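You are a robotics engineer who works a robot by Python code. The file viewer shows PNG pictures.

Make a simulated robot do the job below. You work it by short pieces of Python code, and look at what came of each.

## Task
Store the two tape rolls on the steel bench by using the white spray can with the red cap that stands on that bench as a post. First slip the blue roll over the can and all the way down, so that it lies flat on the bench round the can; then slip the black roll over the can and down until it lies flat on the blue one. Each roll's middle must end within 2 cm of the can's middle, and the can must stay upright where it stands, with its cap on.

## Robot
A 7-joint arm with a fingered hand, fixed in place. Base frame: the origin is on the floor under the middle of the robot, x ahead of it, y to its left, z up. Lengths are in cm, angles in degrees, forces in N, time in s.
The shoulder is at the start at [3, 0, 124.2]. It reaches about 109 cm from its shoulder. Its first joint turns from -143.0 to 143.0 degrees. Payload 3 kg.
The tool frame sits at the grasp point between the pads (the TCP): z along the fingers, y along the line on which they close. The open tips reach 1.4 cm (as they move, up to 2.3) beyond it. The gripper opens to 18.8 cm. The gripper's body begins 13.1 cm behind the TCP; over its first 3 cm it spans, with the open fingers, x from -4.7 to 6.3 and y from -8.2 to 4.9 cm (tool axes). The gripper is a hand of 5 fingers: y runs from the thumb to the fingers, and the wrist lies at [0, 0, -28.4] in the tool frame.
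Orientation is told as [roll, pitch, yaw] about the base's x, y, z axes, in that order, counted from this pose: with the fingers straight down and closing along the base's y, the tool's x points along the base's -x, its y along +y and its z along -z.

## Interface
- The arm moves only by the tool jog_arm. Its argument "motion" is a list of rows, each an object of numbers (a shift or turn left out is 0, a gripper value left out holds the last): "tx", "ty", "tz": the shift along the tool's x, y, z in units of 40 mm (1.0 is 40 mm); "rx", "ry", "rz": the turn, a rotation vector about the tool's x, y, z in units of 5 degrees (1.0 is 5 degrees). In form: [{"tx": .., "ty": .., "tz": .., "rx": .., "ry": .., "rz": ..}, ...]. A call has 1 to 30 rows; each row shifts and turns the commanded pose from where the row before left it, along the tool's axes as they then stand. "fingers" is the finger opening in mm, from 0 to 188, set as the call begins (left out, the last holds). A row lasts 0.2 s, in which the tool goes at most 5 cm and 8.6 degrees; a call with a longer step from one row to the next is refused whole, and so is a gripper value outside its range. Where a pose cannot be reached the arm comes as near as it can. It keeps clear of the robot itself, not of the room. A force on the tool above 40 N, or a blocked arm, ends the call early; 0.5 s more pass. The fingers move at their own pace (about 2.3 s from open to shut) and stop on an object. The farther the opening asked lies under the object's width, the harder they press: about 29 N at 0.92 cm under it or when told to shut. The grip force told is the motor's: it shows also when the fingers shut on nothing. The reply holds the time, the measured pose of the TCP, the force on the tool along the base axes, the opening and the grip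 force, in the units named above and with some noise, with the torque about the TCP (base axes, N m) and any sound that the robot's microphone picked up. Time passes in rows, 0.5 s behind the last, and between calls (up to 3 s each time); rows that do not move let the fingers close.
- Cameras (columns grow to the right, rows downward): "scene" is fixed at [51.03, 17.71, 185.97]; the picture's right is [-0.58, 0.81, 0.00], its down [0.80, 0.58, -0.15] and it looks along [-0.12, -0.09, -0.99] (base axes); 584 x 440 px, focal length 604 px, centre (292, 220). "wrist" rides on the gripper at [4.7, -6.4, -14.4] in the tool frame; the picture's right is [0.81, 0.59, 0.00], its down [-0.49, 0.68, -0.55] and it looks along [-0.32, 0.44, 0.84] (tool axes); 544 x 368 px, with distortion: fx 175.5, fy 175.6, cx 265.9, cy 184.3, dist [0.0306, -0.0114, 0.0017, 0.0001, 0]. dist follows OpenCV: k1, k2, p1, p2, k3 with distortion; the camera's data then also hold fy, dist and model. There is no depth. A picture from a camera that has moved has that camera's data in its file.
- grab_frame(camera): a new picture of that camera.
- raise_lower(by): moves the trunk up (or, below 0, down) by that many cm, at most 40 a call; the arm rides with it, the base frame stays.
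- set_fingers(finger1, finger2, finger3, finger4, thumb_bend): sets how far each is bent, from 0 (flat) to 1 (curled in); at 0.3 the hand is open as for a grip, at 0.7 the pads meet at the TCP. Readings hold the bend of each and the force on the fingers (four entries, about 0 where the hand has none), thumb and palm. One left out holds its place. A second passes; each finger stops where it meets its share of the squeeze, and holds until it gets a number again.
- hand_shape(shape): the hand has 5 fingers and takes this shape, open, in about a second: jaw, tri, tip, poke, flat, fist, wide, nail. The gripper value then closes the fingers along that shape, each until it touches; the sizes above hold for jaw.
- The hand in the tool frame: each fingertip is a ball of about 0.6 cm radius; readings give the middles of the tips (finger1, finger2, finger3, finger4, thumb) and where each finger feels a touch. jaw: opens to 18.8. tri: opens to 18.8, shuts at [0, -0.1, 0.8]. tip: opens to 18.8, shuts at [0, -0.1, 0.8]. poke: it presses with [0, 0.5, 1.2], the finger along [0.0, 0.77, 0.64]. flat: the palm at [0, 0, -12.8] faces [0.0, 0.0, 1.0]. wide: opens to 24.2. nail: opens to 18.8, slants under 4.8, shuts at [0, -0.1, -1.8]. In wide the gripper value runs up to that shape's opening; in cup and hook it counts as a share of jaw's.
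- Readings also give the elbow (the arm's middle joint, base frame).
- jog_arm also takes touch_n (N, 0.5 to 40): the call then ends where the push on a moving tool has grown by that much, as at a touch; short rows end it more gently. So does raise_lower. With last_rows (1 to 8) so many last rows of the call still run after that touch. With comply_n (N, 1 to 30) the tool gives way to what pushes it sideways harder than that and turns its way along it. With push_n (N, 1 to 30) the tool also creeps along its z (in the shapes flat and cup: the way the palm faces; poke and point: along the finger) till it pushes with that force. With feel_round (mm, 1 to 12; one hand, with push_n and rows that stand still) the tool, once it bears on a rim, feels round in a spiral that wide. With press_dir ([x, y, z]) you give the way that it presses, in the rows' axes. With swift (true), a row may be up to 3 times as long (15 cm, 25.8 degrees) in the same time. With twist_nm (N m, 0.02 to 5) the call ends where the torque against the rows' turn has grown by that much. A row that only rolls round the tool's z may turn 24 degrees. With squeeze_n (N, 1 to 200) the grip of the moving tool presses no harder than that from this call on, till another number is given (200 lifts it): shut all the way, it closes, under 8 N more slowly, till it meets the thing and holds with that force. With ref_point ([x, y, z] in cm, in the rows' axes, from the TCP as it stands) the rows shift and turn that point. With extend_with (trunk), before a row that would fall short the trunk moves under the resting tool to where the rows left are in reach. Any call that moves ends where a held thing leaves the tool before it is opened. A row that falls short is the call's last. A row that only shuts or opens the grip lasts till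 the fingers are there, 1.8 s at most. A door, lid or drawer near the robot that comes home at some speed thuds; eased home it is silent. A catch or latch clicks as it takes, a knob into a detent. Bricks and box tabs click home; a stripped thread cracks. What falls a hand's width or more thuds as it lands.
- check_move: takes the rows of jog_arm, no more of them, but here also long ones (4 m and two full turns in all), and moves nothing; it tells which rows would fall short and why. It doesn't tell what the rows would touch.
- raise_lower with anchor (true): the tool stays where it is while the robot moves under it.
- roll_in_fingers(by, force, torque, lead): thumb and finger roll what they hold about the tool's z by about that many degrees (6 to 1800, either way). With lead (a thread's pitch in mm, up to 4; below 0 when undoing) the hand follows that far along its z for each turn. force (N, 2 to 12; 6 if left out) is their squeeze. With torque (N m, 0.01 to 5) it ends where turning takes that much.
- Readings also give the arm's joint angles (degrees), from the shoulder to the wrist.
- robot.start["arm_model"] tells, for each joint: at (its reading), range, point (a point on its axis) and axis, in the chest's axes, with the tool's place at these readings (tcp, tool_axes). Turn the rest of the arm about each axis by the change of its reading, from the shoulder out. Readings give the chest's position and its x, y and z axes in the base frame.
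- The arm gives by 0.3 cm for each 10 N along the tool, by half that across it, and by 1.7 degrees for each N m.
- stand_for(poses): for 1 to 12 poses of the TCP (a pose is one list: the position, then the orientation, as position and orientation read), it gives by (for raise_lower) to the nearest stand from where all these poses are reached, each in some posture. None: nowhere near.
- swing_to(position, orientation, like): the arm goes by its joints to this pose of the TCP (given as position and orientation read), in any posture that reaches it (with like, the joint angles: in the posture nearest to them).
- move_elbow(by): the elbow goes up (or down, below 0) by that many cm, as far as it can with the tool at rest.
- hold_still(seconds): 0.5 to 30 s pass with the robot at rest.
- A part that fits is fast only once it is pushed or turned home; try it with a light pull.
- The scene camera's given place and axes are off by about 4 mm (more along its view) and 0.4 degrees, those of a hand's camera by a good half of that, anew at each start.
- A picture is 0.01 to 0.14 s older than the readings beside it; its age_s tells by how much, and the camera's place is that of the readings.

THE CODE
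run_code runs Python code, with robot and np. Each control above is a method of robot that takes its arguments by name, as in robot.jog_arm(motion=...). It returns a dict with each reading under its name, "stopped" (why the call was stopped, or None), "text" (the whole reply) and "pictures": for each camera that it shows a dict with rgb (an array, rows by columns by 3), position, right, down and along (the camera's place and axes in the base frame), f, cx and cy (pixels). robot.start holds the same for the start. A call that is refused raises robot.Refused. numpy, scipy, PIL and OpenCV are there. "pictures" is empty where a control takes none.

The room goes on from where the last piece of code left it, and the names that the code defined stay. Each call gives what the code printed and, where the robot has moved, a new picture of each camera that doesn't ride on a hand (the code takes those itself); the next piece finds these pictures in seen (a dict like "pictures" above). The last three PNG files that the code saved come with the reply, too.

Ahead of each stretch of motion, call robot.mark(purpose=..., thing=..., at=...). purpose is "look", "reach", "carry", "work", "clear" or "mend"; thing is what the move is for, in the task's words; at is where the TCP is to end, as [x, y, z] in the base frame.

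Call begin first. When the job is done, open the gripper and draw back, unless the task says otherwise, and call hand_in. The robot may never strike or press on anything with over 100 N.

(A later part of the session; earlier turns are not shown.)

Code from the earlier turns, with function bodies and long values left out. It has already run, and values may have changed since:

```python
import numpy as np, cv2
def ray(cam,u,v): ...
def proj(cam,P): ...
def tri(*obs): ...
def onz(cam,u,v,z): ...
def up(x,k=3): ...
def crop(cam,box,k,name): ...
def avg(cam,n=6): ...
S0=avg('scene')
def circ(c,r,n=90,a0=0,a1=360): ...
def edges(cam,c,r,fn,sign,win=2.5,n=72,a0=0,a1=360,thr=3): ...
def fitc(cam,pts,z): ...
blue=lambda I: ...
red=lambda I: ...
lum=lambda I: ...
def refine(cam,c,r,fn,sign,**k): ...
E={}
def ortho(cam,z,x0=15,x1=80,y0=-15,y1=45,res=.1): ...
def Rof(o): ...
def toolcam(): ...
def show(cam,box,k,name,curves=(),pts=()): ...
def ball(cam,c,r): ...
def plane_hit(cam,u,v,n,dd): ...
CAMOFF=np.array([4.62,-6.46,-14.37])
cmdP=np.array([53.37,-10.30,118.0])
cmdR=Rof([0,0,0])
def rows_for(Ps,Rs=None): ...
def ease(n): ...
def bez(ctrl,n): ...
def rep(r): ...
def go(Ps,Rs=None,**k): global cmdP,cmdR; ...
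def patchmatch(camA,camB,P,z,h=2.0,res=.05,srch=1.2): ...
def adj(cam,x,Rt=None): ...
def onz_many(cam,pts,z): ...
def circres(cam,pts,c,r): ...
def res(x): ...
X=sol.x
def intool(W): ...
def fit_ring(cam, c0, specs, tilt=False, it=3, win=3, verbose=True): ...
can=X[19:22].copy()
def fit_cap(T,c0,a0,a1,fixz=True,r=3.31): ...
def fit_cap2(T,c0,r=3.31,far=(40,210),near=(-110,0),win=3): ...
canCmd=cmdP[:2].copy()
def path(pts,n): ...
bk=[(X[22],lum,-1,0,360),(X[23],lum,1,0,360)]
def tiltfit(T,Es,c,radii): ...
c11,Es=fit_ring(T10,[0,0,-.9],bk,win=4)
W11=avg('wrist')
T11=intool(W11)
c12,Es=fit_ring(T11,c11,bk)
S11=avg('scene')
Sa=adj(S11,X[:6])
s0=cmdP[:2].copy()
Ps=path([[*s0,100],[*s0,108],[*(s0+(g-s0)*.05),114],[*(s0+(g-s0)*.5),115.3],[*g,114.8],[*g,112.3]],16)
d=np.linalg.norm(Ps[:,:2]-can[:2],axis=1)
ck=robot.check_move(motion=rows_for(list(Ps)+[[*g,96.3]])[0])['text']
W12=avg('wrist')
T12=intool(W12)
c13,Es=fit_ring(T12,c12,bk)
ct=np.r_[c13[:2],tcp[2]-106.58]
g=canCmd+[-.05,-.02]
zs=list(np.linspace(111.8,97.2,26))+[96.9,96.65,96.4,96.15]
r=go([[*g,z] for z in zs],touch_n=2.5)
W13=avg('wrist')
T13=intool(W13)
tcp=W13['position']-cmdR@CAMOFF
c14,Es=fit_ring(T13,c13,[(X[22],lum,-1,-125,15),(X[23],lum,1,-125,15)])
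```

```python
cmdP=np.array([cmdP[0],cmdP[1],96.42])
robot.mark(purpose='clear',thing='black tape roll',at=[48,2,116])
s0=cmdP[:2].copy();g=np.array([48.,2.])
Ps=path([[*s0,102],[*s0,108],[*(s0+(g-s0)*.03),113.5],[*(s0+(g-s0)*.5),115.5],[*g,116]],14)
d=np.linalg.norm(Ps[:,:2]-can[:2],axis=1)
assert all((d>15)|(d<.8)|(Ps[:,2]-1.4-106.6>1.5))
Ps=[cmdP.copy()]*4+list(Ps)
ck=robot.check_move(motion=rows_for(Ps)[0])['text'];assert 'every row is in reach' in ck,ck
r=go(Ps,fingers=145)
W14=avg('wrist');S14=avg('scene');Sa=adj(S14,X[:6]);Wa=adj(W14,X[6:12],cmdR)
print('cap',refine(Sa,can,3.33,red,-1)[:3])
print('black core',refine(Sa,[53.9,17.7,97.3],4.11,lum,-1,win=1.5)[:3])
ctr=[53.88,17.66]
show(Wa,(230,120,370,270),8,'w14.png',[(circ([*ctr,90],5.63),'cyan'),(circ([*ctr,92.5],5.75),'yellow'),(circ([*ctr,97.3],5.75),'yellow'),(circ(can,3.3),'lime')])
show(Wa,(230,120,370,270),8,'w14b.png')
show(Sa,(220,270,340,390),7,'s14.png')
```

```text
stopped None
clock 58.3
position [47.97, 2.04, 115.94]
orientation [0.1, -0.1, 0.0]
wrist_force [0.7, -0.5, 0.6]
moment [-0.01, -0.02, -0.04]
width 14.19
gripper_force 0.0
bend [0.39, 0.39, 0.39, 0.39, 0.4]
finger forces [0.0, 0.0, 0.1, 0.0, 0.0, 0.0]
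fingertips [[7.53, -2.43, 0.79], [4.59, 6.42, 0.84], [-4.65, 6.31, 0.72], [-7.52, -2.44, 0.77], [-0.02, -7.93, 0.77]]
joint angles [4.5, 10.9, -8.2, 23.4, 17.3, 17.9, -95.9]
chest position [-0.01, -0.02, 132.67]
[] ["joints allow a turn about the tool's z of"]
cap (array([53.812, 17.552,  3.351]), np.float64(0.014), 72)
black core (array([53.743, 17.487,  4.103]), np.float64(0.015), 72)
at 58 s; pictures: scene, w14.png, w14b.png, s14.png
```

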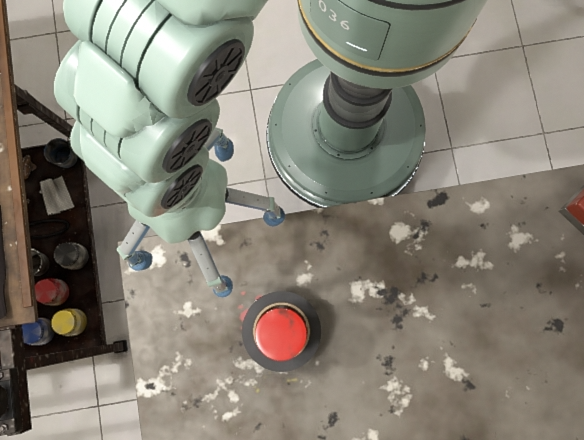

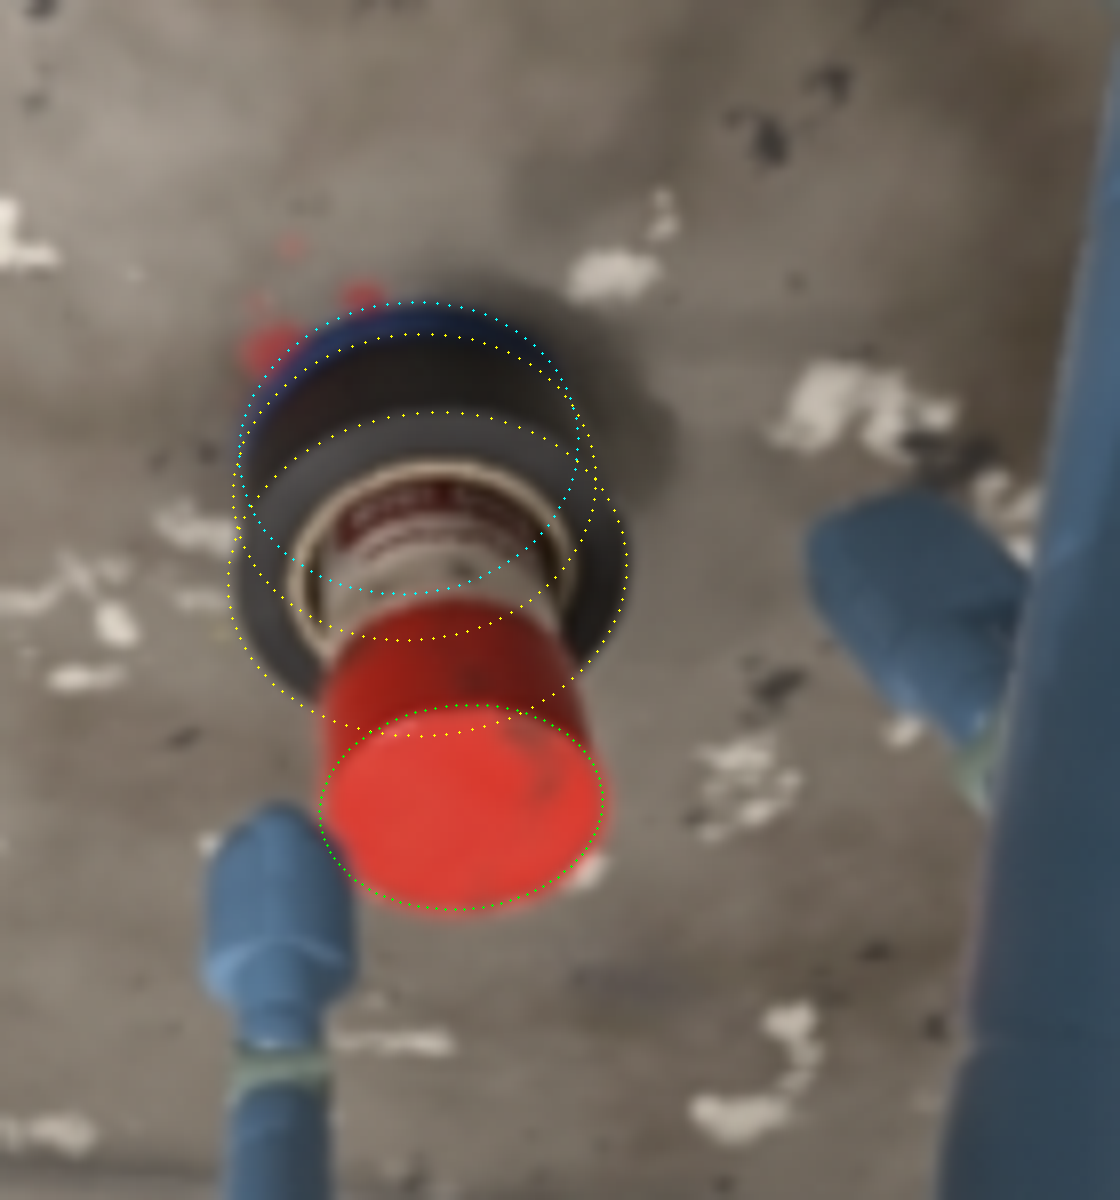

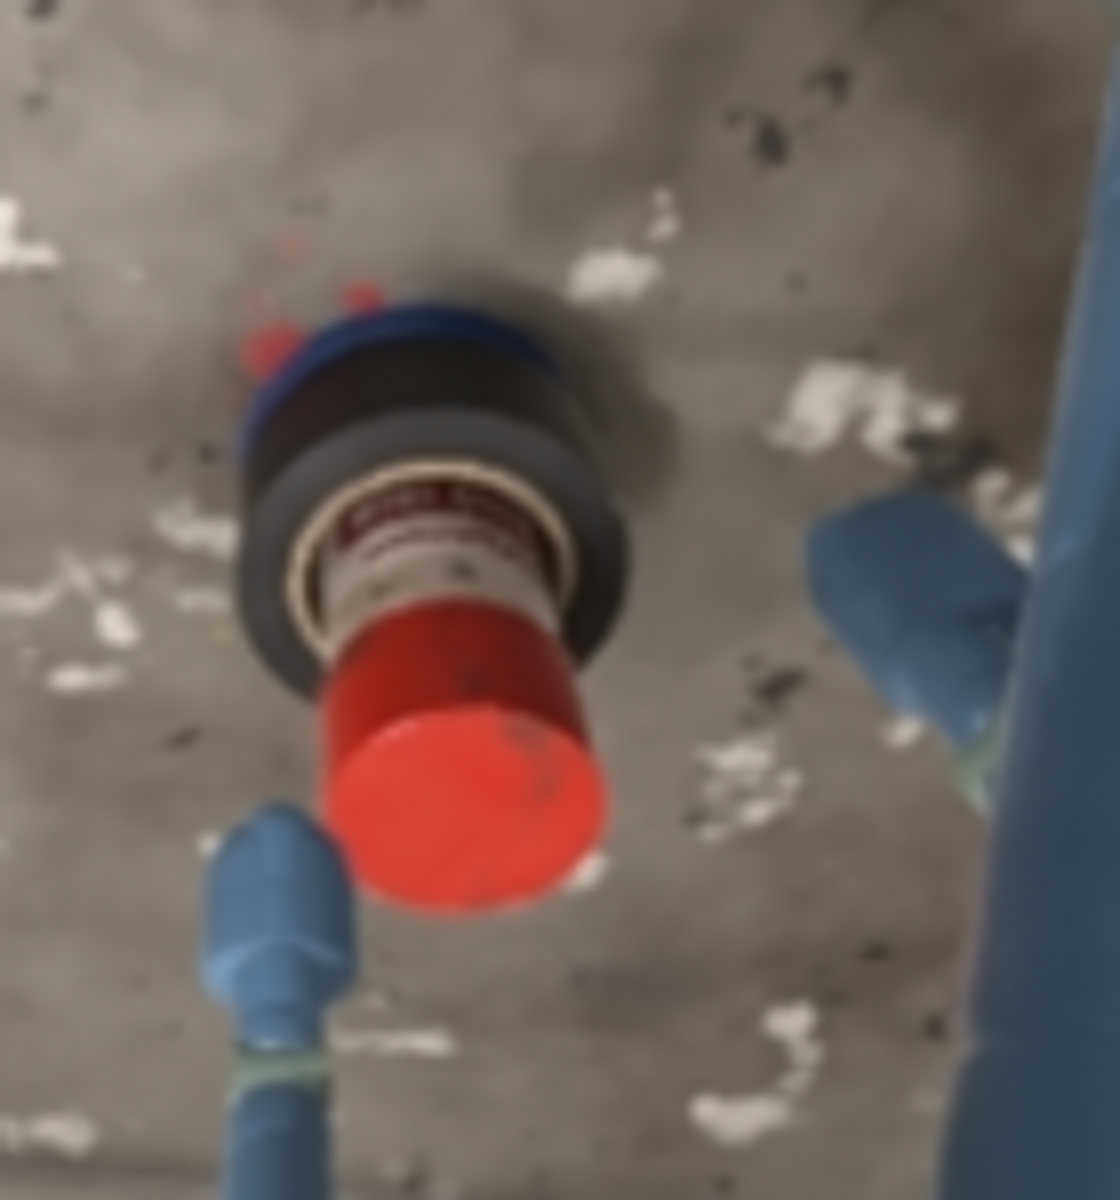

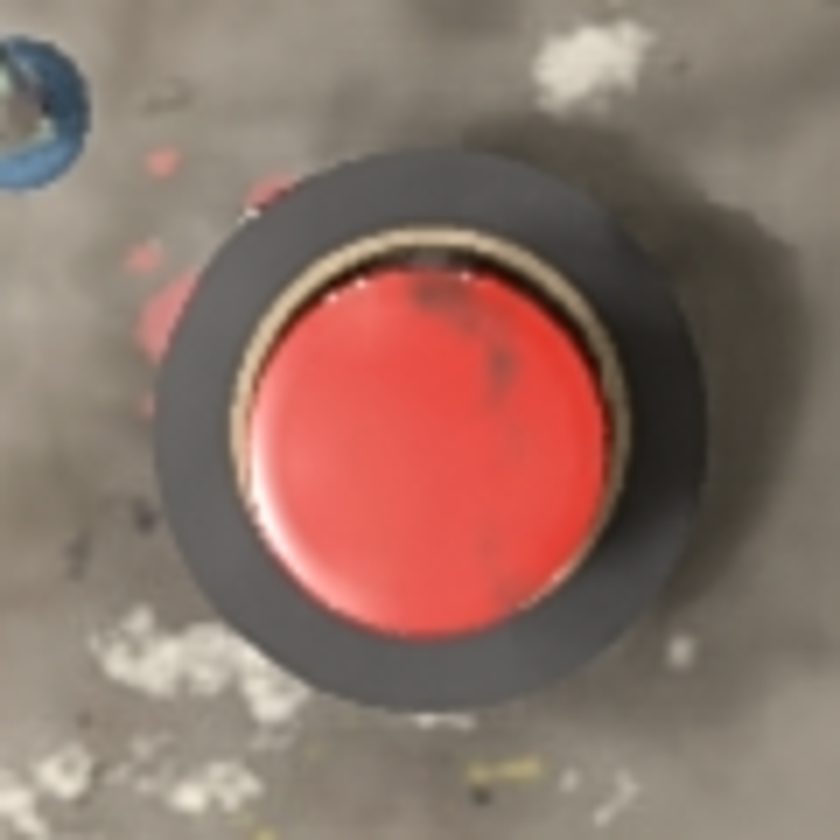

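Request:
hand_in()

```text
Handed in.
```

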